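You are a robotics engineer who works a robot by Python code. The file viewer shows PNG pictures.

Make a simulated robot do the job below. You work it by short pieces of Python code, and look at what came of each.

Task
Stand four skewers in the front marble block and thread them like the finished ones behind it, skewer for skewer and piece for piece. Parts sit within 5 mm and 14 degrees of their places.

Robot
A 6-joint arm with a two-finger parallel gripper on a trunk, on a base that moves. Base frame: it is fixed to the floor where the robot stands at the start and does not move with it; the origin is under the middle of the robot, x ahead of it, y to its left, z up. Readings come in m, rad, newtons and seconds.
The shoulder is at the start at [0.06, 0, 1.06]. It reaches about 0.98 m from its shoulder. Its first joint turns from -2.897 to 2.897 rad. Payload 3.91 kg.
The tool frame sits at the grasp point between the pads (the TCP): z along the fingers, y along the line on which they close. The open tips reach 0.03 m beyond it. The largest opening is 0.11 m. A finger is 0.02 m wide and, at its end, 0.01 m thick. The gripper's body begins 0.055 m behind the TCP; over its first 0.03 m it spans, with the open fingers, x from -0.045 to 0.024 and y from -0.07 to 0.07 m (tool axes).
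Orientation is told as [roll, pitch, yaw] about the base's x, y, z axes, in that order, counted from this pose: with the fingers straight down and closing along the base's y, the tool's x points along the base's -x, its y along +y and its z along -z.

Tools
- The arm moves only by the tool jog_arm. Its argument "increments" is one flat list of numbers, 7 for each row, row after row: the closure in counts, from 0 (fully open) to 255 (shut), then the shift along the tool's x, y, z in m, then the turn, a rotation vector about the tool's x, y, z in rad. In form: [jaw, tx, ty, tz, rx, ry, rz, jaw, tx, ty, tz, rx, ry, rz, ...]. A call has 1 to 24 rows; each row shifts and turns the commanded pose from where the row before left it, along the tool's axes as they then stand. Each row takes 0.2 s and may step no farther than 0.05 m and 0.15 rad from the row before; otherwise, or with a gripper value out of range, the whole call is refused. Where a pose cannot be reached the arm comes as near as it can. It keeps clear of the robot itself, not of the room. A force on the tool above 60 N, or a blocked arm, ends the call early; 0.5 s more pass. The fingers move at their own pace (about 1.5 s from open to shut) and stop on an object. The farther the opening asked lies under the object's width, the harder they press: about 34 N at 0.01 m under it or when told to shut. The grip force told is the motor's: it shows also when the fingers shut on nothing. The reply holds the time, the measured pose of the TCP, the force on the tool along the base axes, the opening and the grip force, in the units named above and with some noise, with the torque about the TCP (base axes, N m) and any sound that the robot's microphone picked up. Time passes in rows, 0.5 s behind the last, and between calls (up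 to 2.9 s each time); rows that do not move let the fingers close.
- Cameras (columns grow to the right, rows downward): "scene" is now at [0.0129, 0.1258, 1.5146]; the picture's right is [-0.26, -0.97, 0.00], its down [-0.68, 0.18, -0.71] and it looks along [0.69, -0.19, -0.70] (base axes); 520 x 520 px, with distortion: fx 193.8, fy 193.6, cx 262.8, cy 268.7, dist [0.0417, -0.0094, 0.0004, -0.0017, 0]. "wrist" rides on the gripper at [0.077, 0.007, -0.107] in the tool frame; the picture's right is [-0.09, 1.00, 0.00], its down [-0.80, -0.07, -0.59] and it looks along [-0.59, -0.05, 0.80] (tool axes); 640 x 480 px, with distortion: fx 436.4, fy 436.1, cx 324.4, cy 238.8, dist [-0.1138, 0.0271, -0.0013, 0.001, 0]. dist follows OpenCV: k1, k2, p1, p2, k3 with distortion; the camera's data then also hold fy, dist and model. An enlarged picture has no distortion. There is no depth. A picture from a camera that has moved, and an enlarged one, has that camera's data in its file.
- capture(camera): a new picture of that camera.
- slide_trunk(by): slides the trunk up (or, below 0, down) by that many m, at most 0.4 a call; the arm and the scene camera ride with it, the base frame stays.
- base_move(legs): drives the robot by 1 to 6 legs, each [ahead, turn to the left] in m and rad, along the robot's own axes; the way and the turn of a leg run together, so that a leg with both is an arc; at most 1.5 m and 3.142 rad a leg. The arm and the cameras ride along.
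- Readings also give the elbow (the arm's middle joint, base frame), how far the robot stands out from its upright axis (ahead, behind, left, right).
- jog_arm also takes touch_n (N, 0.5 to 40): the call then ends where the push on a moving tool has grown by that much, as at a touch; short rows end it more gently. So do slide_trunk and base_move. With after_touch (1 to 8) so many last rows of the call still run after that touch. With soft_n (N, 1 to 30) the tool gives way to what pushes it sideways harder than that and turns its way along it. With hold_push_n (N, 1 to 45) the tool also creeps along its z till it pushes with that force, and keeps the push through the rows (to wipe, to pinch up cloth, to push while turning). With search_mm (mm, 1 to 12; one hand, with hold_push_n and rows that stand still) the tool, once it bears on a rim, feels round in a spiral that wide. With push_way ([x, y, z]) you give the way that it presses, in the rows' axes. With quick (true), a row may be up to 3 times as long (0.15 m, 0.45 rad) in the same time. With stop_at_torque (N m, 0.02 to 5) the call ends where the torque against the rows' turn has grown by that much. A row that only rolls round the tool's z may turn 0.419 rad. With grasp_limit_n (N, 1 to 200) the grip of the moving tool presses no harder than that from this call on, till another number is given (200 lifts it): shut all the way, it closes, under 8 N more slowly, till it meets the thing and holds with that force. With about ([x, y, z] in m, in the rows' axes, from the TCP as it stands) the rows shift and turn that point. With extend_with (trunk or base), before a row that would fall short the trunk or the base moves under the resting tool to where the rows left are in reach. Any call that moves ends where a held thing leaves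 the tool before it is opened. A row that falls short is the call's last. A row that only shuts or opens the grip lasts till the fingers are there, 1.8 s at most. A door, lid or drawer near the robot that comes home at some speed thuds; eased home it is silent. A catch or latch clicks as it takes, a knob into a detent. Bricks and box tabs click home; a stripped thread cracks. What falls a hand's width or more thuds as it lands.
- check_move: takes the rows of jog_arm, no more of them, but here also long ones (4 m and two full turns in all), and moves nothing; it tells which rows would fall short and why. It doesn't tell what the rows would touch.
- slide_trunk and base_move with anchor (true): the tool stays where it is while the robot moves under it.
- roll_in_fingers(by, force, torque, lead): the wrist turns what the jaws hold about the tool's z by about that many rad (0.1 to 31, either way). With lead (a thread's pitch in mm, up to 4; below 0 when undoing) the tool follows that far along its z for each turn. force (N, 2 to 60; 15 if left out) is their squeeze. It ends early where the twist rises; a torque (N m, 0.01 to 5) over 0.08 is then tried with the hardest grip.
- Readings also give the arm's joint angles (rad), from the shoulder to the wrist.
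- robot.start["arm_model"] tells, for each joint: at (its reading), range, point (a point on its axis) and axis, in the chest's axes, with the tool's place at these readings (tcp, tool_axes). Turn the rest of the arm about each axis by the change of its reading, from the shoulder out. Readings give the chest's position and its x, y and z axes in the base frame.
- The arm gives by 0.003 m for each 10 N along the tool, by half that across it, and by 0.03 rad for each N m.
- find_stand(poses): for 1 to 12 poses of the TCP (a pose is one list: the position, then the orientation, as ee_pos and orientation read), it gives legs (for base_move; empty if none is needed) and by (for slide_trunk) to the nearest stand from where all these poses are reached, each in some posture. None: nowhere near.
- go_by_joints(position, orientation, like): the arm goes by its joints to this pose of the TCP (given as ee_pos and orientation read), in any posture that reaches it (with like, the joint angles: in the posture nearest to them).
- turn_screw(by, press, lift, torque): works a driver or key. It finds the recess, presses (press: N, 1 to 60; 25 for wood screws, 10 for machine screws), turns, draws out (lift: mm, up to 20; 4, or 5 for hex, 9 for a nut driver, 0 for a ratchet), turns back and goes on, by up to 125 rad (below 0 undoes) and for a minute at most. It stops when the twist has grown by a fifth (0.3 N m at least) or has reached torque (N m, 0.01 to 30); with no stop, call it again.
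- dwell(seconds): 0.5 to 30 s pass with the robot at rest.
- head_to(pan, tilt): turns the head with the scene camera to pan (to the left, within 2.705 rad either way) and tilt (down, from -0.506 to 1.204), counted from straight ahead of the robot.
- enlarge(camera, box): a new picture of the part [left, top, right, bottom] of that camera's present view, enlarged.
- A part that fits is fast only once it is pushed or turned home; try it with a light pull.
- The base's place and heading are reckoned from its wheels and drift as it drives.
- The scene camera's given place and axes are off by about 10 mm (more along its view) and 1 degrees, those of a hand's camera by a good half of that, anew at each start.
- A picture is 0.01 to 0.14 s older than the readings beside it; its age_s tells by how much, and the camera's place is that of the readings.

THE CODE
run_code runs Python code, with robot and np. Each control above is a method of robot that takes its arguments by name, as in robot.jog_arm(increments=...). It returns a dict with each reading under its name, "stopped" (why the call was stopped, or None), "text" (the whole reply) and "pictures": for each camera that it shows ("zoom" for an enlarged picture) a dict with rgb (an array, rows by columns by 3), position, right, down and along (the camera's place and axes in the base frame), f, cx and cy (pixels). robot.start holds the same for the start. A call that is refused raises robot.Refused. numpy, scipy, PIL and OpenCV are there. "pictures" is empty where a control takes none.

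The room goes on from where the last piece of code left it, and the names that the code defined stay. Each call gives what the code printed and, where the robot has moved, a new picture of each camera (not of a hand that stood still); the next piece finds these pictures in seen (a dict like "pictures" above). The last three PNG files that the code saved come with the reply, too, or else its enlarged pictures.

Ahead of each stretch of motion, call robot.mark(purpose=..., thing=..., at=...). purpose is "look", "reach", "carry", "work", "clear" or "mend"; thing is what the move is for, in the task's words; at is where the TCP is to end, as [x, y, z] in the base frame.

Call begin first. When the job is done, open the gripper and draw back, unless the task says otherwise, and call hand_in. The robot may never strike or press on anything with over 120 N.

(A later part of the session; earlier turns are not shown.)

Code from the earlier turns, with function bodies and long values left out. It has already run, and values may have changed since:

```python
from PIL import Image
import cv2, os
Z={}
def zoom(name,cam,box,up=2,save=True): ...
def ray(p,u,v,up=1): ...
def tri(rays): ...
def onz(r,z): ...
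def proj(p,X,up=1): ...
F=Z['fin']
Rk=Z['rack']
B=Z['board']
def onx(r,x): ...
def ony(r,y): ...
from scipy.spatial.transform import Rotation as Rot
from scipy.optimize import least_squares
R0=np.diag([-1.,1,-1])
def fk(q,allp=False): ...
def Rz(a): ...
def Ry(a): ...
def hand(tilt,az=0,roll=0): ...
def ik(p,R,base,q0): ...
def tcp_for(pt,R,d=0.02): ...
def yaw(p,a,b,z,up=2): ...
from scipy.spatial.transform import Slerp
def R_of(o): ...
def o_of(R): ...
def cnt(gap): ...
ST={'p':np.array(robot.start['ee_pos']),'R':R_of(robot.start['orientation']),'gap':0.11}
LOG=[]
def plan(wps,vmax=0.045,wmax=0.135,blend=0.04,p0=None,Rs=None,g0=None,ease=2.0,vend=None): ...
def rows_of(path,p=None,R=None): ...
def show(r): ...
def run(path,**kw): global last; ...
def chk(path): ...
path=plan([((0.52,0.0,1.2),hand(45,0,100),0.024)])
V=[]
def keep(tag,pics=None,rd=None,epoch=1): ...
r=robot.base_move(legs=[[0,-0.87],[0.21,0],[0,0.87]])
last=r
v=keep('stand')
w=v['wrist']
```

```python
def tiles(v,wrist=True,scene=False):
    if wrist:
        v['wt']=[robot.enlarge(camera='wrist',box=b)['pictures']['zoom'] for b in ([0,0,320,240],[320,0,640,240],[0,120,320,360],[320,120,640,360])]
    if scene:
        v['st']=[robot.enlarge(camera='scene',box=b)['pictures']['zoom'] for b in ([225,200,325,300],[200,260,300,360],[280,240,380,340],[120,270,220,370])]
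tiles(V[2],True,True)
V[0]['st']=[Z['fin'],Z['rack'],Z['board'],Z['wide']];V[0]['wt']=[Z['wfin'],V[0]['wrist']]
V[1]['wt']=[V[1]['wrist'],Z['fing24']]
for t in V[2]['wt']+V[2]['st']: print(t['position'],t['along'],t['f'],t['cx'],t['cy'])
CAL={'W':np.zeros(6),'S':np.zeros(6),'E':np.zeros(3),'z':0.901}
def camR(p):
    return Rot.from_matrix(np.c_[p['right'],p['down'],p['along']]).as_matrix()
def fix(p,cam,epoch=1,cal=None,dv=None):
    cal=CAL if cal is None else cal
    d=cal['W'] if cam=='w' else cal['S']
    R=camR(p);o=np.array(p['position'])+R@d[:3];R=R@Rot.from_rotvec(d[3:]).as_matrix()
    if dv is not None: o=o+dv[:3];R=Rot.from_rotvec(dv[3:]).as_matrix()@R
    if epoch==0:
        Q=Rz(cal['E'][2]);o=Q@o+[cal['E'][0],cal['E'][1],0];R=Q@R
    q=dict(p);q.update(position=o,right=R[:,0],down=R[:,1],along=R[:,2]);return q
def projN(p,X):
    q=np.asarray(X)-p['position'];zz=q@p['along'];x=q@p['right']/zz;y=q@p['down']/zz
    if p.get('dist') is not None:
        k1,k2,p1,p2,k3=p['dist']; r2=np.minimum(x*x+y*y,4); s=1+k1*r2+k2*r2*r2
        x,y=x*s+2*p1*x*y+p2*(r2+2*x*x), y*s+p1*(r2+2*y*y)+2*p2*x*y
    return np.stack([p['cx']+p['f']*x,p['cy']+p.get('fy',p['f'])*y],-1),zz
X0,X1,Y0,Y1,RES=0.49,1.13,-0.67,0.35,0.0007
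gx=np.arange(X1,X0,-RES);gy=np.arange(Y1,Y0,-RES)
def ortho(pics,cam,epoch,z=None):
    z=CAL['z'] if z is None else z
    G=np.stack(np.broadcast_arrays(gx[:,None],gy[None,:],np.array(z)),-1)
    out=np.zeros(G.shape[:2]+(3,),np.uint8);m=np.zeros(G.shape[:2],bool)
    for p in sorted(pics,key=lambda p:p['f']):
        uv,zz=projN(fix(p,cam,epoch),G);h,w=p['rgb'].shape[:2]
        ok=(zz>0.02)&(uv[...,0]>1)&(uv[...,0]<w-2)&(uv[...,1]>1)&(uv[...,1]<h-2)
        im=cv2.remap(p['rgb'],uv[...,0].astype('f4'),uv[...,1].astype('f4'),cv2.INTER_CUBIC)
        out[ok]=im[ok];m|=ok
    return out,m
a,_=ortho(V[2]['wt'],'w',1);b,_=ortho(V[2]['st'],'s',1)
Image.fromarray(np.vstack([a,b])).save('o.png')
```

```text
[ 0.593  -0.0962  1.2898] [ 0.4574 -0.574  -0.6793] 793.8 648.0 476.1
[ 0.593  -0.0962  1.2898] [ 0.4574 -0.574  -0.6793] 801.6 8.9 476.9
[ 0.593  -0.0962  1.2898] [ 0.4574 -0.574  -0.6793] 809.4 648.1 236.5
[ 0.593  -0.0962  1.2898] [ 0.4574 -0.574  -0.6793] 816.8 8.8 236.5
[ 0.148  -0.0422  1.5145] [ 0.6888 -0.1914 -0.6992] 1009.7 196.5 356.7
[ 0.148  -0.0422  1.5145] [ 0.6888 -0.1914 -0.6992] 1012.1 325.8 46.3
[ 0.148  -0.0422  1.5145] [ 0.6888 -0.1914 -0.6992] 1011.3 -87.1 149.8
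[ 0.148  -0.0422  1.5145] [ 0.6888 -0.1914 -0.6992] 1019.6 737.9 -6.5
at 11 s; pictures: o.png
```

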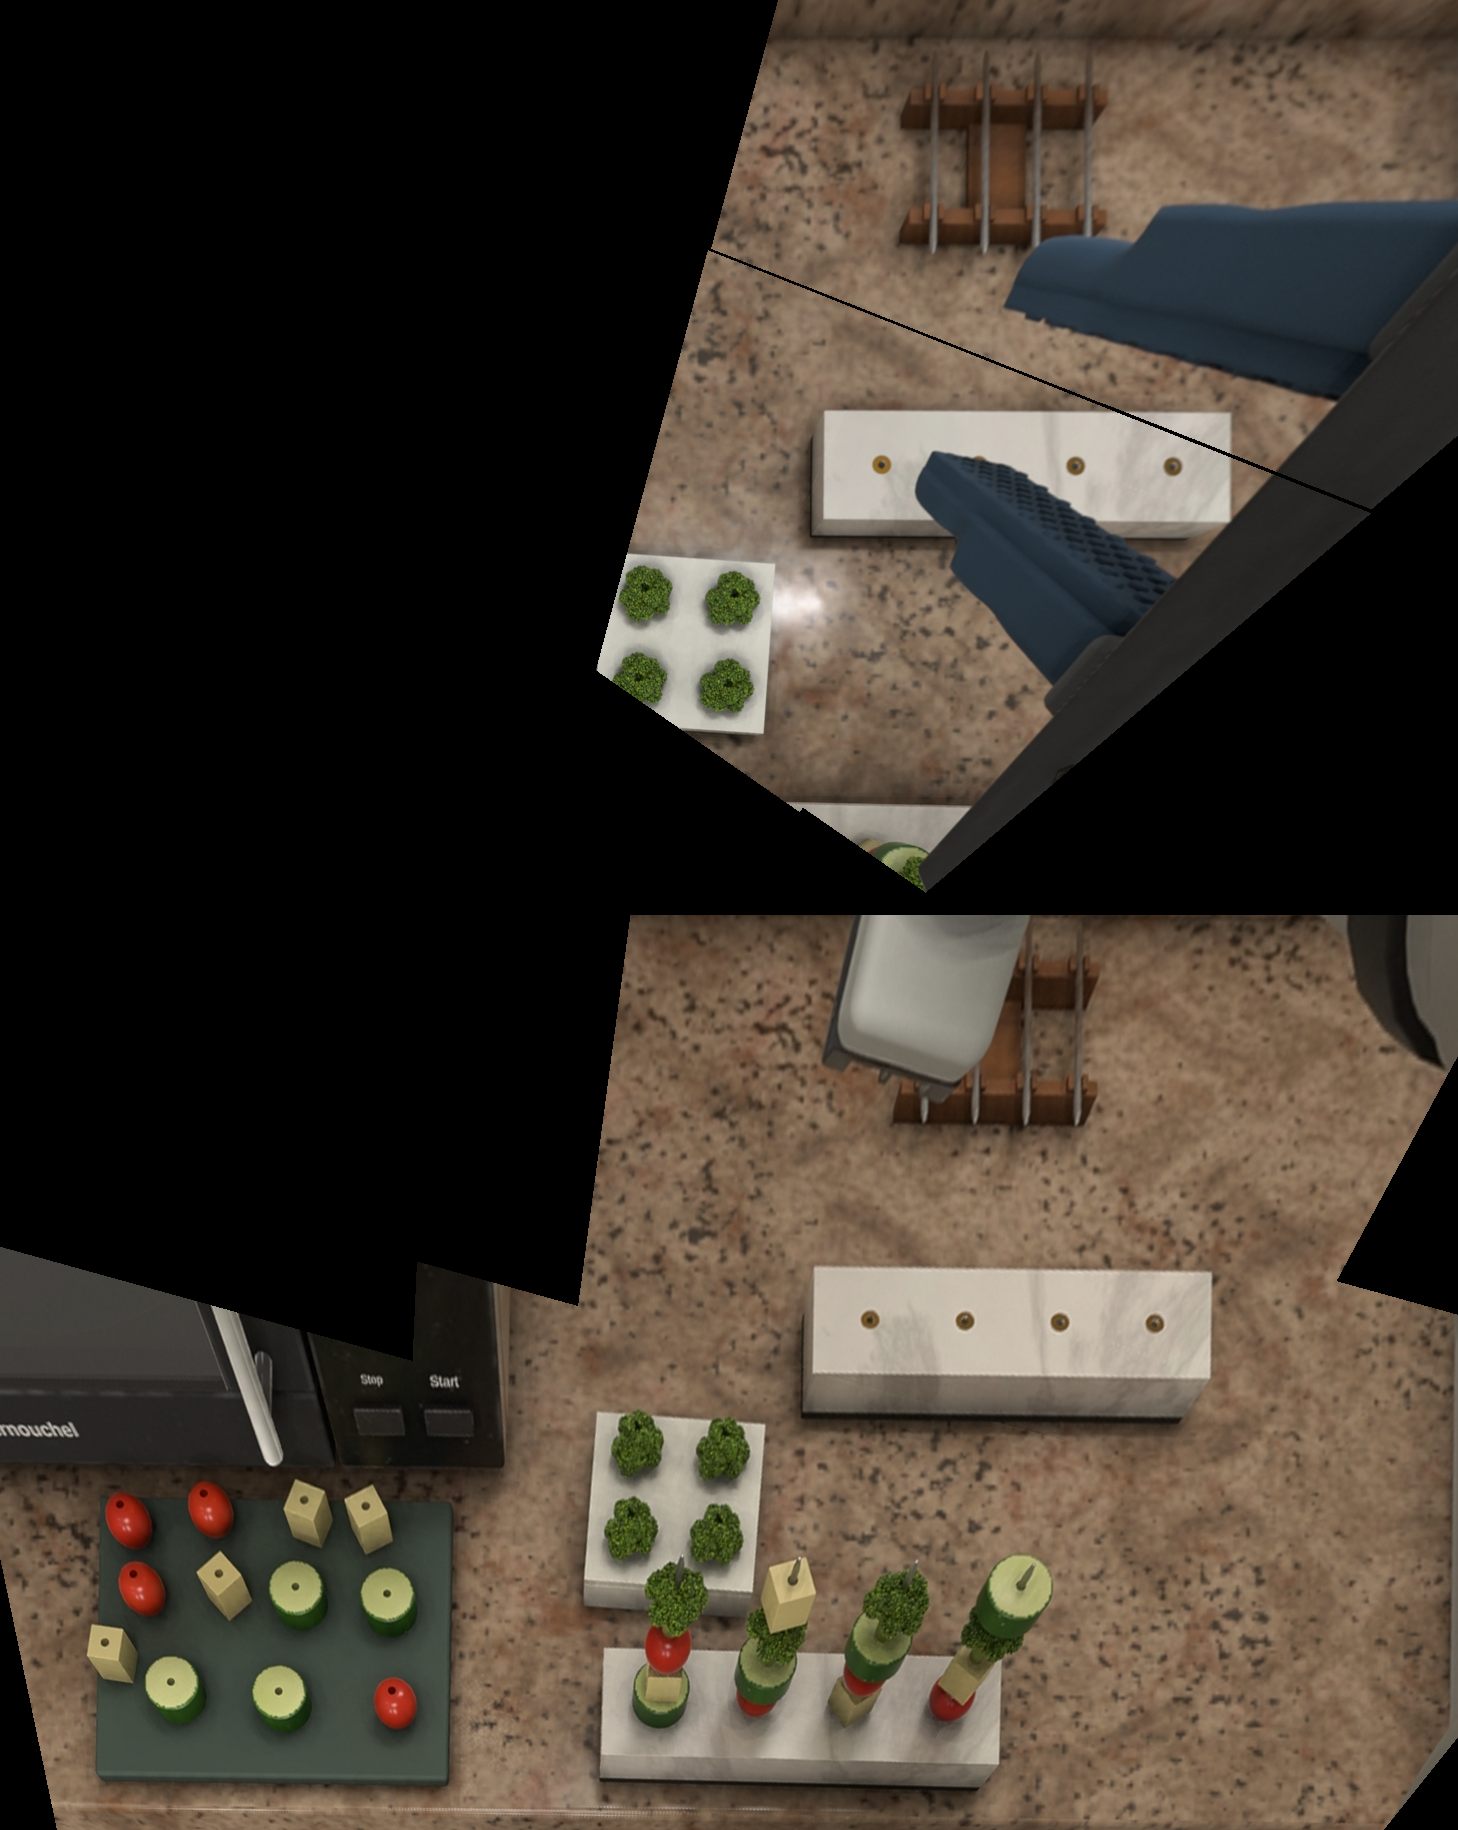

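```python
def prep(im,m):
    g=cv2.cvtColor(im,cv2.COLOR_RGB2GRAY).astype('f4')
    hsv=cv2.cvtColor(cv2.GaussianBlur(im,(0,0),2),cv2.COLOR_RGB2HSV)
    ok=m&(hsv[...,0]>=5)&(hsv[...,0]<=20)&(hsv[...,1]>45)&(hsv[...,1]<150)&(hsv[...,2]>45)
    g=np.log(cv2.GaussianBlur(g,(0,0),1.0)+10);g=g-cv2.GaussianBlur(g,(0,0),5)
    return g,ok
def g2w(r,c): return np.c_[X1-np.asarray(r)*RES,Y1-np.asarray(c)*RES,np.full(len(r),CAL['z'])]
def match(A,Bm,rad=60,hw=20,step=24,thr=0.6):
    (ga,ma),(gb,mb)=A,Bm;out=[]
    fa=cv2.blur(ma.astype('f4'),(2*hw+9,2*hw+9));fb=cv2.blur(mb.astype('f4'),(2*hw+9,2*hw+9))
    H,Wd=ga.shape
    for r in range(hw+2,H-hw-2,step):
        for c in range(hw+2,Wd-hw-2,step):
            if fa[r,c]<0.97: continue
            r0,r1,c0,c1=max(r-hw-rad,0),min(r+hw+rad+1,H),max(c-hw-rad,0),min(c+hw+rad+1,Wd)
            s=cv2.matchTemplate(gb[r0:r1,c0:c1],ga[r-hw:r+hw+1,c-hw:c+hw+1],cv2.TM_CCOEFF_NORMED)
            i,j=np.unravel_index(np.argmax(s),s.shape)
            if s[i,j]<thr or i in(0,s.shape[0]-1) or j in(0,s.shape[1]-1) or fb[r0+hw+i,c0+hw+j]<0.97: continue
            di=.5*(s[i-1,j]-s[i+1,j])/(s[i-1,j]-2*s[i,j]+s[i+1,j]);dj=.5*(s[i,j-1]-s[i,j+1])/(s[i,j-1]-2*s[i,j]+s[i,j+1])
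            out.append((r,c,r0+hw+i+di,c0+hw+j+dj))
    return np.array(out).reshape(-1,4)
def cam_of(k): return V[k[0]]['wt' if k[1]=='w' else 'st'][0]
def fixk(k,cal=None,dv=None): return fix(cam_of(k),k[1],V[k[0]]['epoch'],cal,dv)
def localrays(k,X):
    p=fixk(k);d=(X-p['position'])@camR(p);return d/np.linalg.norm(d,axis=1,keepdims=True)
OR={};PAIRS={}
def getor(k):
    if k not in OR: OR[k]=prep(*ortho(V[k[0]]['wt' if k[1]=='w' else 'st'],k[1],V[k[0]]['epoch']))
    return OR[k]
def addpair(a,b,**kw):
    m=match(getor(a),getor(b),**kw)
    if len(m)>=6: PAIRS[(a,b)]=(localrays(a,g2w(m[:,0],m[:,1])),localrays(b,g2w(m[:,2],m[:,3])))
    d=(m[:,2:]-m[:,:2])*RES*1e3
    print(a,b,len(m),np.round(np.median(d,0),2) if len(m) else '',np.round(np.median(abs(d-np.median(d,0)),0),2) if len(m) else '')
DV={}
def solve(sp=0.0003,sr=0.0005,sig=0.0004):
    keys=sorted({k for pr in PAIRS for k in pr})
    def unpack(x): return {'W':x[:6],'S':x[6:12],'E':x[12:15],'z':x[15]},{k:x[16+6*i:22+6*i] for i,k in enumerate(keys)}
    def res(x,rep=False):
        cal,dv=unpack(x);C={}
        for k in keys: p=fixk(k,cal,dv[k]);C[k]=(p['position'],np.c_[p['right'],p['down'],p['along']])
        out=[]
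        for (a,b),(da,db) in PAIRS.items():
            P=[]
            for k,d in((a,da),(b,db)):
                o,R=C[k];d=d@R.T;P.append(o+d*((cal['z']-o[2])/d[:,2:3]))
            e=(P[0]-P[1])[:,:2]
            if rep: print('  ',a,b,len(e),'med mm',round(float(np.median(np.linalg.norm(e,axis=1)))*1e3,2))
            e=e/sig;n=np.linalg.norm(e,axis=1,keepdims=True)+1e-9
            out.append((e*np.sqrt(np.log1p(n*n))/n).ravel()*min(1,np.sqrt(60/len(e))))
        out+=[cal['W']/([.004]*3+[.007]*3),cal['S']/([.008]*3+[.015]*3),cal['E']/[.01,.01,.02]]+[dv[k]/([sp]*3+[sr]*3) for k in keys]
        return np.concatenate(out)
    x0=np.r_[CAL['W'],CAL['S'],CAL['E'],CAL['z'],np.concatenate([DV.get(k,np.zeros(6)) for k in keys])]
    s=least_squares(res,x0,x_scale=1e-3,max_nfev=60);res(s.x,True)
    cal,dv=unpack(s.x);CAL.update(cal);DV.update(dv);OR.clear()
    sd=np.sqrt(np.diag(np.linalg.inv(s.jac.T@s.jac)))
    print(CAL,'\nsd',sd[:16]*1e3)
    for k in keys: print('  dv',k,np.round(dv[k]*1e3,2))
prs=[((2,'w'),(2,'s')),((0,'s'),(2,'s')),((0,'w'),(2,'s')),((1,'w'),(2,'s')),((1,'w'),(2,'w'))]
for a,b in prs: addpair(a,b)
solve(sig=0.003)
for a,b in prs: addpair(a,b,rad=10)
solve()
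```

```text
(2, 'w') (2, 's') 156 [-24.3  -4.8] [0.84 1.36]
(0, 's') (2, 's') 619 [ 0.61 -5.52] [0.59 0.67]
(0, 'w') (2, 's') 119 [-14.33  -6.11] [0.28 0.25]
(1, 'w') (2, 's') 337 [-25.5   -8.57] [0.94 1.1 ]
(1, 'w') (2, 'w') 217 [-1.47 -3.68] [0.82 0.53]
   (2, 'w') (2, 's') 156 med mm 0.27
   (0, 's') (2, 's') 619 med mm 0.82
   (0, 'w') (2, 's') 119 med mm 0.22
   (1, 'w') (2, 's') 337 med mm 0.38
   (1, 'w') (2, 'w') 217 med mm 0.58
{'W': array([ 0.0033, -0.0009, -0.0006, -0.0008,  0.0001,  0.0049]), 'S': array([ 0.01  ,  0.01  , -0.    ,  0.001 ,  0.0006, -0.0018]), 'E': array([ 0.001 , -0.0018,  0.0049]), 'z': np.float64(0.9077468973712437)} 
sd [2.4289 2.8356 3.3894 3.1064 1.9984 4.3482 3.9462 3.7325 5.2923 2.4311 3.5822 4.121  1.6936 2.0154 1.3047 6.2705]
  dv (0, 's') [-0.1  -0.04 -0.08  0.03  0.24 -0.2 ]
  dv (0, 'w') [-0.01  0.02  0.03  0.   -0.02  0.02]
  dv (1, 'w') [ 0.11  0.02  0.1  -0.04 -0.23  0.14]
  dv (2, 's') [ 0.08  0.03  0.07 -0.04 -0.24  0.2 ]
  dv (2, 'w') [-0.08 -0.02 -0.11  0.08  0.21 -0.16]
(2, 'w') (2, 's') 178 [ 1.15 -0.06] [0.46 0.15]
(0, 's') (2, 's') 622 [ 1.67 -0.05] [0.46 0.26]
(0, 'w') (2, 's') 122 [ 0.43 -0.12] [0.06 0.17]
(1, 'w') (2, 's') 336 [0.03 0.06] [0.15 0.22]
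(1, 'w') (2, 'w') 224 [-0.91  0.26] [0.58 0.41]
   (2, 'w') (2, 's') 178 med mm 0.1
   (0, 's') (2, 's') 622 med mm 0.49
   (0, 'w') (2, 's') 122 med mm 0.1
   (1, 'w') (2, 's') 336 med mm 0.28
   (1, 'w') (2, 'w') 224 med mm 0.43
{'W': array([ 0.0059, -0.0001, -0.    , -0.001 , -0.0025,  0.0088]), 'S': array([ 0.0117,  0.0086,  0.0021,  0.0018, -0.0005,  0.0022]), 'E': array([ 0.0011, -0.0025,  0.0056]), 'z': np.float64(0.9099487945164927)} 
sd [1.9087 2.1645 3.368  1.3968 0.9336 2.204  2.2068 2.8364 4.6802 0.6582 1.6026 2.1384 1.2008 1.4207 0.5239 5.3286]
  dv (0, 's') [-0.16 -0.07 -0.03 -0.13  0.07 -0.3 ]
  dv (0, 'w') [-0.03  0.04  0.07 -0.16 -0.08  0.13]
  dv (1, 'w') [ 0.19  0.03  0.25 -0.05 -0.82  0.12]
  dv (2, 's') [ 0.15  0.06  0.02  0.13 -0.08  0.3 ]
  dv (2, 'w') [-0.15 -0.05 -0.31  0.2   0.63 -0.21]
at 11 s; pictures: none, as the robot has not moved
```

```python
CAL['fw']=0.;CAL['fs']=0.
_fix0=fix
def fix(p,cam,epoch=1,cal=None,dv=None):
    q=_fix0(p,cam,epoch,cal,dv);cal=CAL if cal is None else cal;s=1+cal['fw' if cam=='w' else 'fs']
    q['f']=p['f']*s
    if 'fy' in p: q['fy']=p['fy']*s
    return q
def localrays(k,X):
    p=fixk(k);d=(X-p['position'])@camR(p);s=1+CAL['fw' if k[1]=='w' else 'fs']
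    return np.c_[d[:,:2]/d[:,2:3]*s,np.ones(len(d))]
def solve(sp=0.0003,sr=0.0005,sig=0.0003,sf=0.01,verbose=True,extra=None):
    keys=sorted({k for pr in PAIRS for k in pr});N0=18
    def unpack(x): return {'W':x[:6],'S':x[6:12],'E':x[12:15],'z':x[15],'fw':x[16],'fs':x[17]},{k:x[N0+6*i:N0+6+6*i] for i,k in enumerate(keys)}
    Wt={}
    def errs(cal,dv):
        C={}
        for k in keys: p=fixk(k,cal,dv[k]);C[k]=(p['position'],np.c_[p['right'],p['down'],p['along']*(1+cal['fw' if k[1]=='w' else 'fs'])])
        E={}
        for (a,b),(da,db) in PAIRS.items():
            P=[]
            for k,d in((a,da),(b,db)):
                o,R=C[k];d=d@R.T;P.append(o+d*((cal['z']-o[2])/d[:,2:3]))
            E[(a,b)]=(P[0]-P[1])[:,:2]
        return E
    def res(x):
        cal,dv=unpack(x);E=errs(cal,dv)
        out=[(e/sig*Wt[k]).ravel()*min(1,np.sqrt(60/len(e))) for k,e in E.items()]
        out+=[cal['W']/([.004]*3+[.007]*3),cal['S']/([.008]*3+[.015]*3),cal['E']/[.01,.01,.02],[cal['fw']/sf,cal['fs']/sf]]+[dv[k]/([sp]*3+[sr]*3) for k in keys]
        if extra: out.append(extra(cal))
        return np.concatenate(out)
    x=np.r_[CAL['W'],CAL['S'],CAL['E'],CAL['z'],CAL['fw'],CAL['fs'],np.concatenate([DV.get(k,np.zeros(6)) for k in keys])]
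    for it,sc in enumerate([10,4,2,1,1,1]):
        for k,e in errs(*unpack(x)).items(): Wt[k]=1/np.sqrt(1+(np.linalg.norm(e,axis=1,keepdims=True)/(sig*sc))**2)
        r0=res(x);J=np.stack([(res(x+1e-6*np.eye(len(x))[i])-r0)/1e-6 for i in range(len(x))],1)
        x=x-np.linalg.solve(J.T@J,J.T@r0)
    cal,dv=unpack(x);CAL.update(cal);DV.update(dv);OR.clear()
    sd=np.sqrt(np.diag(np.linalg.inv(J.T@J)))
    if verbose:
        for k,e in errs(cal,dv).items(): print('  ',k,len(e),'med mm',round(float(np.median(np.linalg.norm(e,axis=1)))*1e3,2))
        for k in keys: print('  dv',k,V[k[0]]['tag'],np.round(dv[k]*1e3,2))
    print({k:np.round(np.array(v)*1e3,2) for k,v in CAL.items()},'\nsd',np.round(sd[:N0]*1e3,2))
PAIRS.clear()
for a,b in prs: addpair(a,b,rad=10)
solve()
```

```text
(2, 'w') (2, 's') 172 [1.35 0.11] [0.32 0.14]
(0, 's') (2, 's') 620 [0.68 0.65] [0.49 0.09]
(0, 'w') (2, 's') 122 [0.18 0.3 ] [0.07 0.08]
(1, 'w') (2, 's') 333 [-0.87  0.81] [0.22 0.23]
(1, 'w') (2, 'w') 226 [-2.3   0.67] [0.76 0.47]
   ((2, 'w'), (2, 's')) 172 med mm 0.1
   ((0, 's'), (2, 's')) 620 med mm 0.58
   ((0, 'w'), (2, 's')) 122 med mm 0.09
   ((1, 'w'), (2, 's')) 333 med mm 0.31
   ((1, 'w'), (2, 'w')) 226 med mm 0.47
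  dv (0, 's') start [-0.24 -0.07  0.02  0.03  0.02 -0.28]
  dv (0, 'w') start [ 0.    0.02 -0.01 -0.21 -0.    0.16]
  dv (1, 'w') front [ 0.23  0.04  0.25  0.05 -0.78  0.03]
  dv (2, 's') stand [ 0.23  0.05 -0.04 -0.03 -0.02  0.28]
  dv (2, 'w') stand [-0.23 -0.05 -0.23  0.07  0.56 -0.19]
{'W': array([ 7.06,  1.33,  0.02, -0.53, -2.78,  9.15]), 'S': array([12.89,  7.14,  4.63,  1.9 , -1.3 ,  2.47]), 'E': array([ 1.48, -3.54,  5.93]), 'z': np.float64(912.84), 'fw': np.float64(-2.33), 'fs': np.float64(-2.77)} 
sd [2.05 2.18 3.38 1.3  1.05 2.29 2.13 2.95 4.91 0.69 1.57 2.22 1.25 1.44 0.53 5.5  1.92 2.51]
at 11 s; pictures: none, as the robot has not moved
```

```python
def field(a,b):
    da,db=PAIRS[(a,b)];P=[]
    for k,d in((a,da),(b,db)):
        p=fixk(k,CAL,DV[k]);R=np.c_[p['right'],p['down'],p['along']*(1+CAL['fw' if k[1]=='w' else 'fs'])];d=d@R.T;o=p['position'];P.append(o+d*((CAL['z']-o[2])/d[:,2:3]))
    im=ortho(V[a[0]]['wt' if a[1]=='w' else 'st'],a[1],V[a[0]]['epoch'])[0].copy()
    for x,y in zip(*P):
        u=np.array([(Y1-x[1])/RES,(X1-x[0])/RES]);e=-(y-x)[[1,0]]/RES*20
        cv2.line(im,tuple(int(t) for t in u),tuple(int(t) for t in u+e),(0,255,255),1);cv2.circle(im,tuple(int(t) for t in u),2,(255,0,0),-1)
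    return im
Image.fromarray(np.vstack([field((0,'s'),(2,'s')),field((1,'w'),(2,'w'))])).save('o.png')
```

```text
at 11 s; pictures: o.png
```

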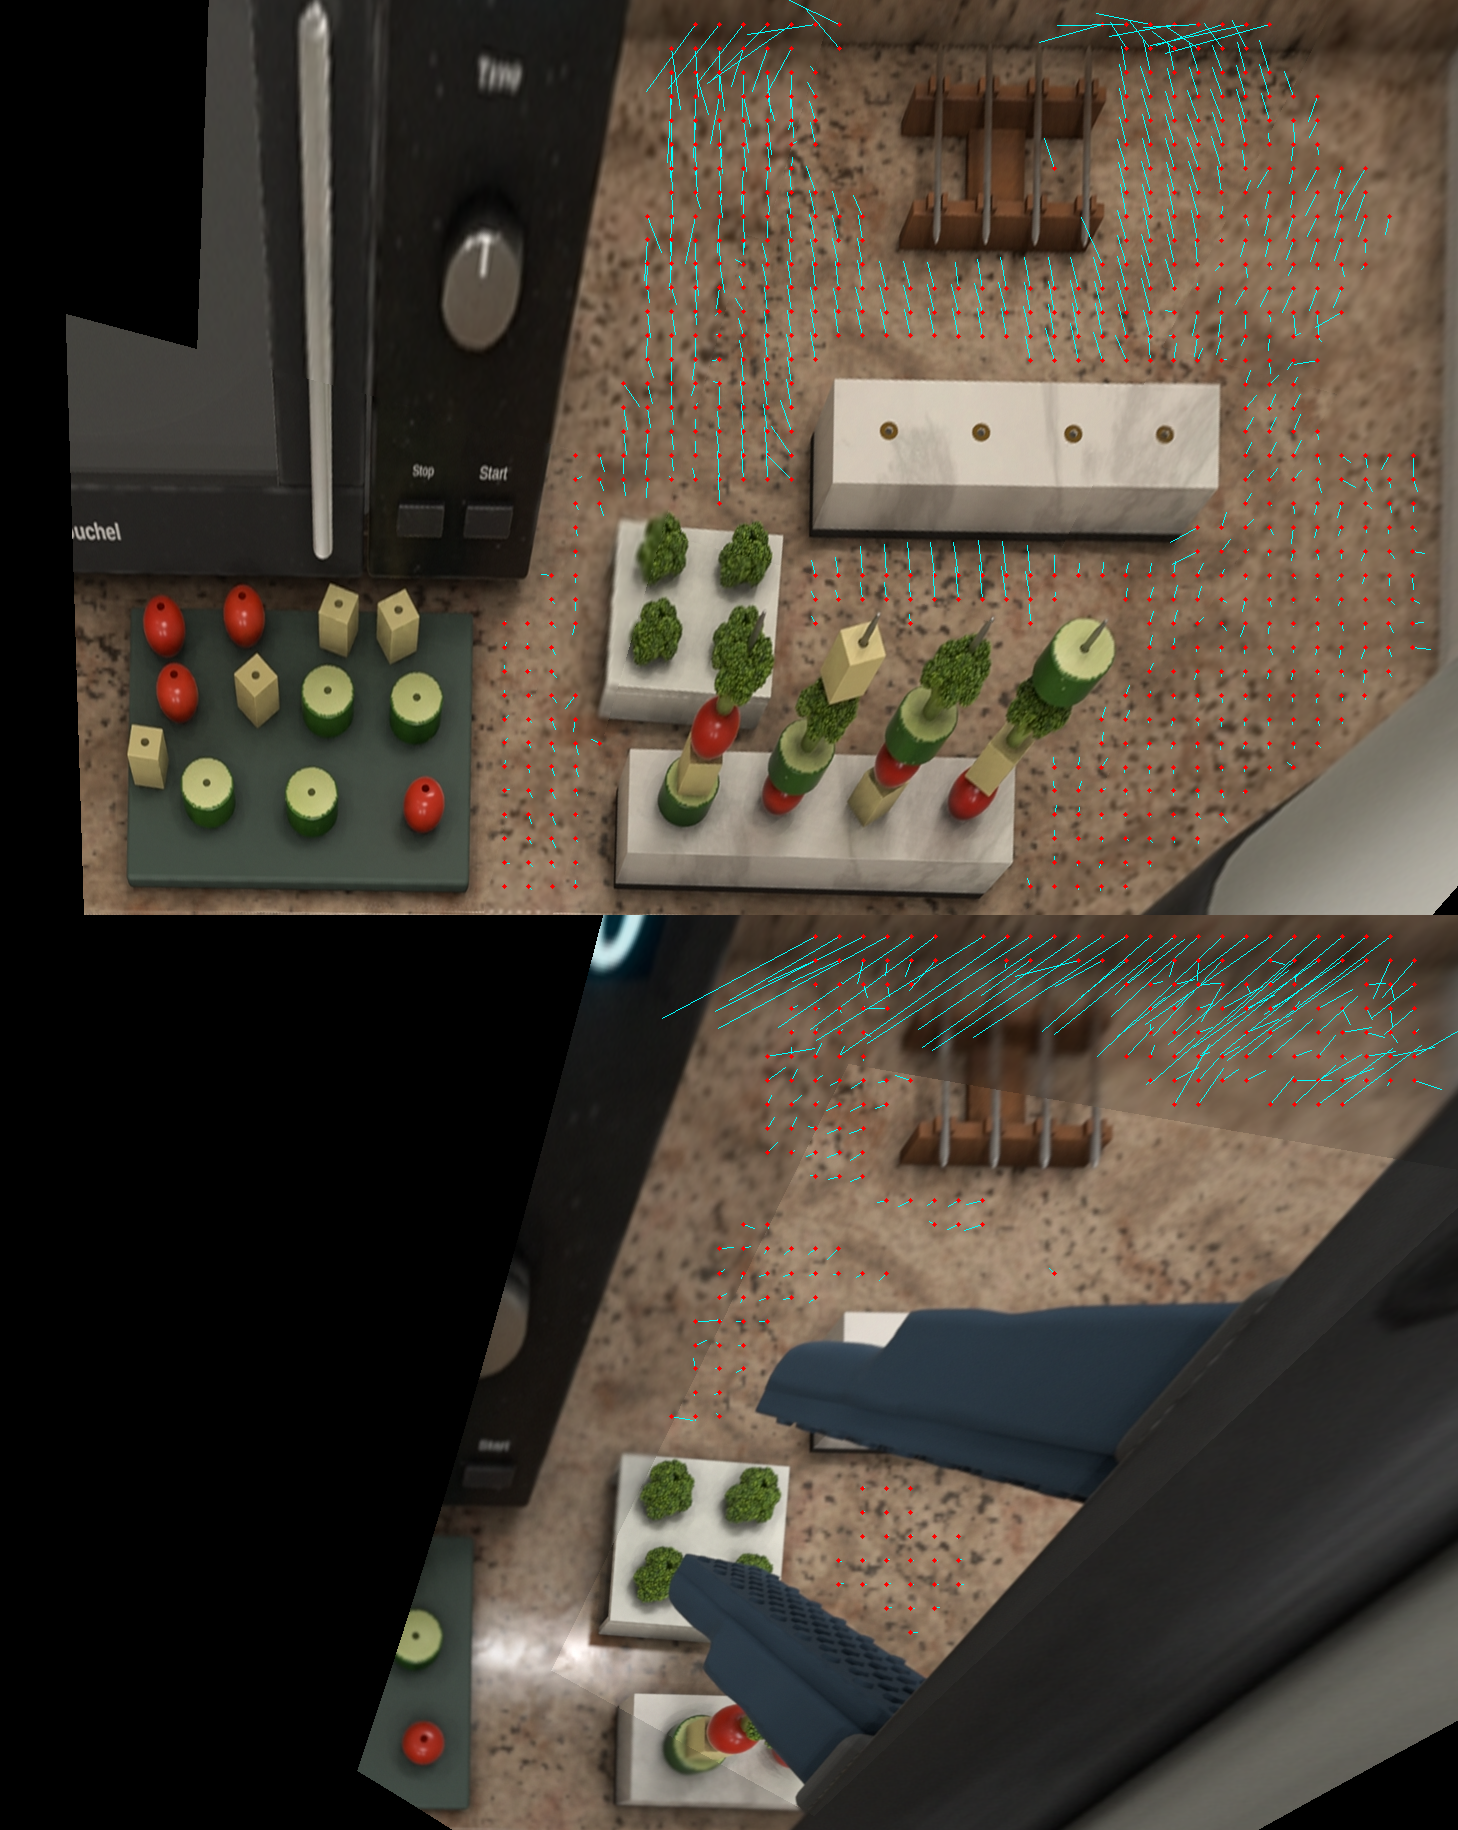

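```python
def cmp(pa,pb,hw=16):
    h,w=pa['rgb'].shape[:2];u,v=np.meshgrid(np.arange(w),np.arange(h))
    X=pa['position']+((u-pa['cx'])/pa['f'])[...,None]*pa['right']+((v-pa['cy'])/pa['f'])[...,None]*pa['down']+pa['along']
    uv,_=projN(pb,X);hb,wb=pb['rgb'].shape[:2]
    ok=(uv[...,0]>1)&(uv[...,0]<wb-2)&(uv[...,1]>1)&(uv[...,1]<hb-2)
    im=cv2.remap(pb['rgb'],uv[...,0].astype('f4'),uv[...,1].astype('f4'),cv2.INTER_CUBIC)
    m=match((prep(pa['rgb'],ok)[0],ok),(prep(im,ok)[0],ok),rad=6,hw=hw,step=20,thr=0.7)
    d=(m[:,2:]-m[:,:2])[:,::-1];A=np.c_[np.ones(len(m)),(m[:,1]-w/2)/100,(m[:,0]-h/2)/100]
    wt=np.ones(len(m))
    for i in range(5):
        c=np.linalg.lstsq(A*wt[:,None],d*wt[:,None],rcond=None)[0];e=np.linalg.norm(A@c-d,axis=1);wt=1/np.sqrt(1+(e/.15)**2)
    print(round(pa['f']),round(pb['f']),len(m),'du',c[:,0],'dv',c[:,1],'med',np.median(d,0),'res',np.median(e).round(3))
st=V[2]['st']
for i,j in [(0,1),(0,2),(1,2),(1,3)]: cmp(st[i],st[j])
for i in range(4): cmp(st[i],V[2]['scene'])
cmp(st[0],Z['fin1']);cmp(st[1],Z['fin1']);cmp(Z['fin'],Z['wide']);cmp(Z['rack'],Z['wide']);cmp(Z['rack'],Z['fin'])
wt_=V[2]['wt']
for i,j in [(0,2),(1,3)]: cmp(wt_[i],wt_[j])
for i in range(4): cmp(wt_[i],V[2]['wrist'])
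```

```text
1010 1012 162 du [-0.0371 -0.0033  0.0175] dv [0.0002 0.0103 0.0227] med [-0.0169  0.0289] res 0.071
1010 1011 140 du [-0.0423  0.0119  0.016 ] dv [ 0.0018 -0.0003 -0.0061] med [-0.0026 -0.0027] res 0.038
1012 1011 72 du [ 0.3878 -0.2033  0.0082] dv [-0.2112  0.087   0.0003] med [-0.0442 -0.027 ] res 0.076
1012 1020 88 du [-0.4088 -0.1646  0.0221] dv [-0.0132  0.012   0.0077] med [-0.0711 -0.0363] res 0.081
1010 194 297 du [-1.6938  0.0902  0.0848] dv [-1.8117  0.0791  0.014 ] med [-1.6767 -1.853 ] res 1.071
1012 194 291 du [-1.6701  0.296   0.2116] dv [-1.3322  0.2776  0.3328] med [-1.8378 -1.6553] res 1.314
1011 194 319 du [-1.6573 -0.1039  0.0439] dv [-1.6882  0.0375  0.0108] med [-1.6763 -1.6218] res 1.006
1020 194 332 du [-1.8335 -0.1165  0.1344] dv [-1.7285 -0.0051 -0.0523] med [-1.8467 -1.845 ] res 1.937
1010 1097 352 du [ 0.0637 -0.006   0.0036] dv [0.0463 0.008  0.002 ] med [0.0612 0.0452] res 0.058
1012 1097 270 du [ 0.0851 -0.0003  0.0251] dv [ 0.0181  0.0128 -0.0049] med [0.0524 0.0393] res 0.082
1363 510 573 du [-0.2836  0.0832  0.032 ] dv [-0.6417  0.0082  0.0615] med [-0.2991 -0.6566] res 0.42
2022 510 598 du [-1.2521 -0.103  -0.0015] dv [-1.6224 -0.0016 -0.1212] med [-1.2439 -1.6657] res 0.376
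2022 1363 249 du [-0.4351 -0.1304 -0.0304] dv [-0.5925 -0.0169 -0.161 ] med [-0.3253 -0.8609] res 0.213
794 809 298 du [0.035  0.0049 0.0231] dv [-0.1334 -0.0171  0.0302] med [ 0.075  -0.0868] res 0.088
802 817 166 du [0.0043 0.0229 0.0107] dv [-0.0957  0.0006  0.0279] med [-0.0112 -0.0568] res 0.071
794 436 586 du [-0.4027  0.0388  0.0238] dv [-0.4604 -0.0471  0.0044] med [-0.3775 -0.4783] res 0.327
802 436 356 du [-0.3809 -0.0294  0.0146] dv [-0.4441  0.0357  0.0545] med [-0.3197 -0.5131] res 0.278
809 436 613 du [-0.5039  0.0416 -0.0058] dv [-0.302   0.0009  0.0526] med [-0.5019 -0.2868] res 0.379
817 436 392 du [-0.235  -0.0152  0.0217] dv [-0.2802  0.0857 -0.0123] med [-0.2197 -0.3412] res 0.48
at 11 s; pictures: none, as the robot has not moved
```

```python
def fix(p,cam,epoch=1,cal=None,dv=None):
    q=_fix0(p,cam,epoch,cal,dv);cal=CAL if cal is None else cal;s=1+cal['fw' if cam=='w' else 'fs']
    q['f']=p['f']*s;q['cx']=p['cx']-.5;q['cy']=p['cy']-.5
    if 'fy' in p: q['fy']=p['fy']*s
    return q
o0=[prep(*ortho([t],'s',0)) for t in V[0]['st']];o2=[prep(*ortho([t],'s',1)) for t in V[2]['st']]
def rep(A,Bq,n):
    m=match(A,Bq,rad=10);d=(m[:,2:]-m[:,:2])*RES*1e3
    if len(m): print(n,len(m),np.round(np.median(d,0),2),[ (r0,np.round(np.median(d[(m[:,0]>=r0)&(m[:,0]<r0+100),0]),2)) for r0 in range(0,900,100) if ((m[:,0]>=r0)&(m[:,0]<r0+100)).sum()>3])
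for j in (1,2): rep(o2[0],o2[j],'2:0-%d'%j)
for i in (0,1,3):
    for j in (0,1,2): rep(o0[i],o2[j],'0:%d 2:%d'%(i,j))
```

```text
2:0-1 50 [-0.01  0.02] [(500, np.float64(-0.01)), (600, np.float64(0.0))]
2:0-2 77 [-0.    0.01] [(400, np.float64(0.0)), (500, np.float64(0.0)), (600, np.float64(-0.0)), (700, np.float64(-0.02)), (800, np.float64(0.01))]
0:0 2:0 96 [0.42 0.55] [(300, np.float64(0.43)), (400, np.float64(0.41)), (500, np.float64(0.42)), (600, np.float64(0.41))]
0:0 2:1 21 [0.38 0.54] [(500, np.float64(0.37))]
0:0 2:2 32 [0.4  0.63] [(400, np.float64(0.41)), (500, np.float64(0.39))]
0:1 2:0 146 [0.08 0.47] [(0, np.float64(0.29)), (100, np.float64(0.17)), (200, np.float64(0.1)), (300, np.float64(0.05)), (400, np.float64(-0.08)), (500, np.float64(-0.22))]
0:1 2:1 7 [-0.25  0.41] [(500, np.float64(-0.25))]
0:1 2:2 5 [-0.22  0.36] []
0:3 2:0 402 [0.1  0.42] [(0, np.float64(0.73)), (100, np.float64(0.17)), (200, np.float64(0.0)), (300, np.float64(0.08)), (400, np.float64(0.07)), (500, np.float64(0.15)), (600, np.float64(0.07)), (700, np.float64(0.1))]
0:3 2:1 85 [0.02 0.27] [(400, np.float64(0.02)), (500, np.float64(0.04)), (600, np.float64(0.04)), (700, np.float64(-0.01)), (800, np.float64(-0.05))]
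0:3 2:2 199 [0.02 0.45] [(400, np.float64(0.04)), (500, np.float64(-0.0)), (600, np.float64(-0.0)), (700, np.float64(0.05)), (800, np.float64(0.05))]
at 11 s; pictures: none, as the robot has not moved
```

```python
PAIRS.clear();OR.clear()
for a,b in prs: addpair(a,b,rad=10)
solve(sf=0.003)
def Pk(p,k): return fix(p,k[1],V[k[0]]['epoch'],CAL,DV.get(k))
def rk(p,k,u,v,up=2): return ray(Pk(p,k),u,v,up)
F1=Z['fin1'];B1=Z['board1'];H1=Z['hand1']
for a,b in zip([(346,146),(502,124),(655,101),(804,80)],[(466,247),(611,223),(753,199),(892,175)]):
    print('hole',tri([rk(F,(0,'s'),*a),rk(F1,(2,'s'),*b)]))
for a,b in zip([(411,508),(526,492),(640,477),(753,463)],[(632,874),(708,862),(784,851),(860,838)]):
    print('near tip',tri([rk(Rk,(0,'s'),*a),rk(H1,(2,'s'),*b)]))
for a,b in zip([(244,381),(459,346),(669,315),(872,286)],[(251,586),(465,546),(672,508),(872,470)]):
    print('fin tip',tri([rk(F,(0,'s'),*a),rk(F1,(2,'s'),*b)]))
print('handle end',tri([rk(B,(0,'s'),540,200),rk(B1,(2,'s'),551,321)]))
print('mw corner',tri([rk(B,(0,'s'),962,166),rk(B1,(2,'s'),1009,244)]),tri([rk(B,(0,'s'),437,133),rk(B1,(2,'s'),467,245)]))
print('button',tri([rk(B,(0,'s'),911,124),rk(B1,(2,'s'),947,216)]))
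names=['T1','T2','T3','T4','C1','C2','C3','C4','K1','K2','K3','K4']
pa=[(198,335),(377,289),(232,431),(839,505),(166,552),(419,399),(586,266),(714,252),(319,594),(574,562),(585,393),(783,368)]
pb=[(216,457),(401,403),(226,568),(810,649),(135,708),(422,526),(613,371),(741,355),(285,749),(546,709),(591,512),(791,482)]
for n,a,b in zip(names,pa,pb): print(n,tri([rk(B,(0,'s'),*a),rk(B1,(2,'s'),*b)]))
```

```text
(2, 'w') (2, 's') 169 [ 2.48 -0.05] [0.56 0.23]
(0, 's') (2, 's') 623 [0.09 0.48] [0.11 0.09]
(0, 'w') (2, 's') 121 [1.73 0.71] [0.12 0.06]
(1, 'w') (2, 's') 331 [ 0.56 -0.03] [0.16 0.11]
(1, 'w') (2, 'w') 221 [-1.57 -0.08] [0.39 0.34]
   ((2, 'w'), (2, 's')) 169 med mm 0.07
   ((0, 's'), (2, 's')) 623 med mm 0.16
   ((0, 'w'), (2, 's')) 121 med mm 0.09
   ((1, 'w'), (2, 's')) 331 med mm 0.1
   ((1, 'w'), (2, 'w')) 221 med mm 0.27
  dv (0, 's') start [-0.11 -0.1  -0.07 -0.09  0.12 -0.17]
  dv (0, 'w') start [ 0.    0.02  0.01  0.12 -0.09 -0.28]
  dv (1, 'w') front [ 0.11  0.08  0.5   0.06 -0.11  0.32]
  dv (2, 's') stand [ 0.11  0.08  0.06  0.09 -0.13  0.17]
  dv (2, 'w') stand [-0.11 -0.08 -0.49 -0.15  0.2  -0.06]
{'W': array([ 5.18,  0.61, -0.63,  1.23, -1.89,  6.13]), 'S': array([13.62,  9.45,  3.66,  2.71, -3.05, -0.48]), 'E': array([ 0.83, -3.3 ,  5.96]), 'z': np.float64(909.91), 'fw': np.float64(0.23), 'fs': np.float64(-1.98)} 
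sd [1.97 2.14 3.38 1.28 0.99 2.18 2.1  2.87 4.73 0.65 1.52 2.12 1.2  1.4  0.5  5.38 1.43 1.78]
hole (array([ 0.7903, -0.2529,  0.9389]), [8.985955982850626e-05, 8.985955982830423e-05])
hole (array([ 0.7882, -0.3138,  0.9396]), [2.1166157259789684e-05, 2.116615725981388e-05])
hole (array([ 0.7858, -0.3744,  0.9411]), [0.00010707790818184977, 0.00010707790818200343])
hole (array([ 0.7881, -0.4377,  0.9386]), [0.00010010910983703468, 0.00010010910983712963])
near tip (array([ 0.9357, -0.2928,  0.9267]), [0.00016558781697562777, 0.00016558781697539158])
near tip (array([ 0.9326, -0.3254,  0.9287]), [0.0002764968962291403, 0.0002764968962289349])
near tip (array([ 0.9303, -0.3583,  0.9298]), [0.00023414909020899146, 0.00023414909020903825])
near tip (array([ 0.9343, -0.3944,  0.927 ]), [0.0005063216280020861, 0.0005063216280019735])
fin tip (array([ 0.5402, -0.116 ,  1.0485]), [0.00010278672001748445, 0.00010278672001761756])
fin tip (array([ 0.5378, -0.1768,  1.05  ]), [0.00032419891721208183, 0.0003241989172121444])
fin tip (array([ 0.5359, -0.2379,  1.0501]), [0.00025679127986110546, 0.0002567912798611657])
fin tip (array([ 0.5367, -0.3005,  1.0477]), [0.00011747507641472815, 0.00011747507641467692])
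handle end (array([0.6679, 0.1241, 0.9714]), [7.120582453493425e-05, 7.120582453519092e-05])
mw corner (array([ 0.7096, -0.0139,  0.9233]), [0.00015414920836815676, 0.00015414920836809656]) (array([0.7102, 0.1521, 0.9704]), [0.00016682334583956795, 0.00016682334583984623])
button (array([0.7022, 0.0034, 0.9502]), [5.0409031991032414e-05, 5.040903199100155e-05])
T1 (array([0.6655, 0.2321, 0.9428]), [0.0001315172364361522, 0.000131517236436332])
T2 (array([0.6721, 0.178 , 0.9436]), [0.00010261760958093226, 0.0001026176095808818])
T3 (array([0.6199, 0.223 , 0.9433]), [6.665320077860393e-05, 6.665320077855504e-05])
T4 (array([0.5448, 0.0562, 0.9436]), [9.445412189537689e-05, 9.445412189536246e-05])
C1 (array([0.5783, 0.2428, 0.9402]), [4.186807277167672e-05, 4.1868072771631094e-05])
C2 (array([0.6236, 0.1693, 0.9396]), [9.926814568648886e-05, 9.926814568652269e-05])
C3 (array([0.6712, 0.1143, 0.9398]), [8.701523073251169e-05, 8.701523073264007e-05])
C4 (array([0.6674, 0.0743, 0.9398]), [0.00011186410790860844, 0.00011186410790865858])
K1 (array([0.5577, 0.2029, 0.9336]), [9.188815554113268e-05, 9.188815554075441e-05])
K2 (array([0.5516, 0.1321, 0.9335]), [6.880135438279821e-06, 6.880135438229807e-06])
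K3 (array([0.6195, 0.1213, 0.9343]), [0.0001084057469305259, 0.00010840574693068759])
K4 (array([0.6155, 0.0615, 0.9338]), [8.539579017616155e-05, 8.53957901760621e-05])
at 11 s; pictures: none, as the robot has not moved
```

```python
AP=38
tgt=np.array([0.975,-0.392,1.01])
path=plan([(tgt,hand(AP,0,179.9),0.018)])
chk(path)
robot.mark(purpose='reach',thing='skewer',at=[0.99,-0.394,0.945])
r=run(path)
```

```text
13 rows every row is in reach
t 14.2 pos [ 0.9748 -0.3925  1.0097] err mm [-0.2 -0.5 -0.3] rot err [0.0027 0.0002 0.0014] F [-1.0, 0.2, -0.1] M [0.0, 0.0, -0.02] gap 0.0183 0.0 q [0.323, 0.894, 0.0, 1.079, 0.386, 0.565, 2.546] chest [0.1342, -0.1674, 1.0605] stop None
    ["joints allow a turn about the tool's z of: [0.349, -5.585]"]
at 14 s; pictures: scene, wrist
```

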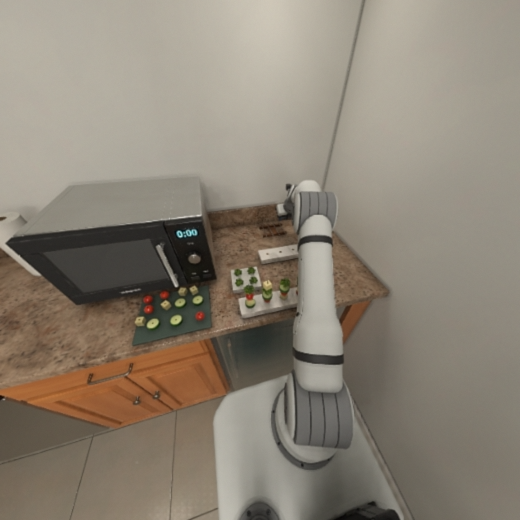

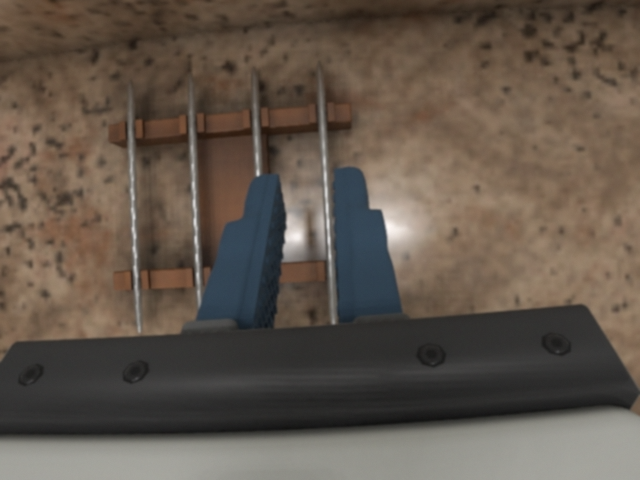

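```python
v=keep('rackhover');tiles(v,True,False)
k=(len(V)-1,'w');print(k)
addpair(k,(2,'s'),rad=20);addpair(k,(0,'s'),rad=20);addpair(k,(2,'w'),rad=20)
solve(sf=0.003)
zoom('rk1','wrist',[90,45,450,340],up=2)
zoom('tips18','wrist',[225,150,405,285],up=2)
zoom('rk1s','scene',[252,205,302,255],up=2)
```

```text
(3, 'w')
(3, 'w') (2, 's') 69 [-1.   -0.56] [0.28 0.25]
(3, 'w') (0, 's') 85 [-2.03 -1.03] [0.45 0.47]
(3, 'w') (2, 'w') 80 [-2.47 -1.78] [0.24 1.52]
   ((2, 'w'), (2, 's')) 169 med mm 0.08
   ((0, 's'), (2, 's')) 623 med mm 0.16
   ((0, 'w'), (2, 's')) 121 med mm 0.1
   ((1, 'w'), (2, 's')) 331 med mm 0.11
   ((1, 'w'), (2, 'w')) 221 med mm 0.29
   ((3, 'w'), (2, 's')) 69 med mm 0.08
   ((3, 'w'), (0, 's')) 85 med mm 0.12
   ((3, 'w'), (2, 'w')) 80 med mm 0.1
  dv (0, 's') start [-0.07 -0.14  0.01 -0.19  0.11 -0.1 ]
  dv (0, 'w') start [ 0.03  0.17 -0.18  0.86  0.48 -0.41]
  dv (1, 'w') front [ 0.05 -0.03  0.59 -0.4  -0.02  0.4 ]
  dv (2, 's') stand [ 0.06  0.13 -0.02  0.19 -0.12  0.1 ]
  dv (2, 'w') stand [-0.31 -0.18 -0.51 -0.45  0.46 -0.16]
  dv (3, 'w') rackhover [ 0.26  0.05  0.11  0.65 -0.01 -0.03]
{'W': array([ 5.55, -3.08, -0.95, -2.3 , -4.52, 10.82]), 'S': array([ 8.4 , 10.79, -0.44,  2.72,  0.78,  4.28]), 'E': array([ 0.77, -1.03,  5.74]), 'z': np.float64(906.38), 'fw': np.float64(0.03), 'fs': np.float64(-0.11)} 
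sd [0.36 0.59 0.98 0.67 0.46 0.9  0.93 0.53 1.49 0.52 0.86 0.83 0.39 0.44 0.43 0.87 1.09 1.53]
rk1 1.55 times; it has an f, cx and cy of its own 675.2 411.7 316.4 (480, 640, 3)
tips18 3.52 times; it has an f, cx and cy of its own 1535.8 353.9 315.7 (480, 640, 3)
rk1s 10.40 times; it has an f, cx and cy of its own 2016.0 112.2 661.7 (520, 520, 3)
at 14 s; pictures: rk1.png, tips18.png, rk1s.png
```

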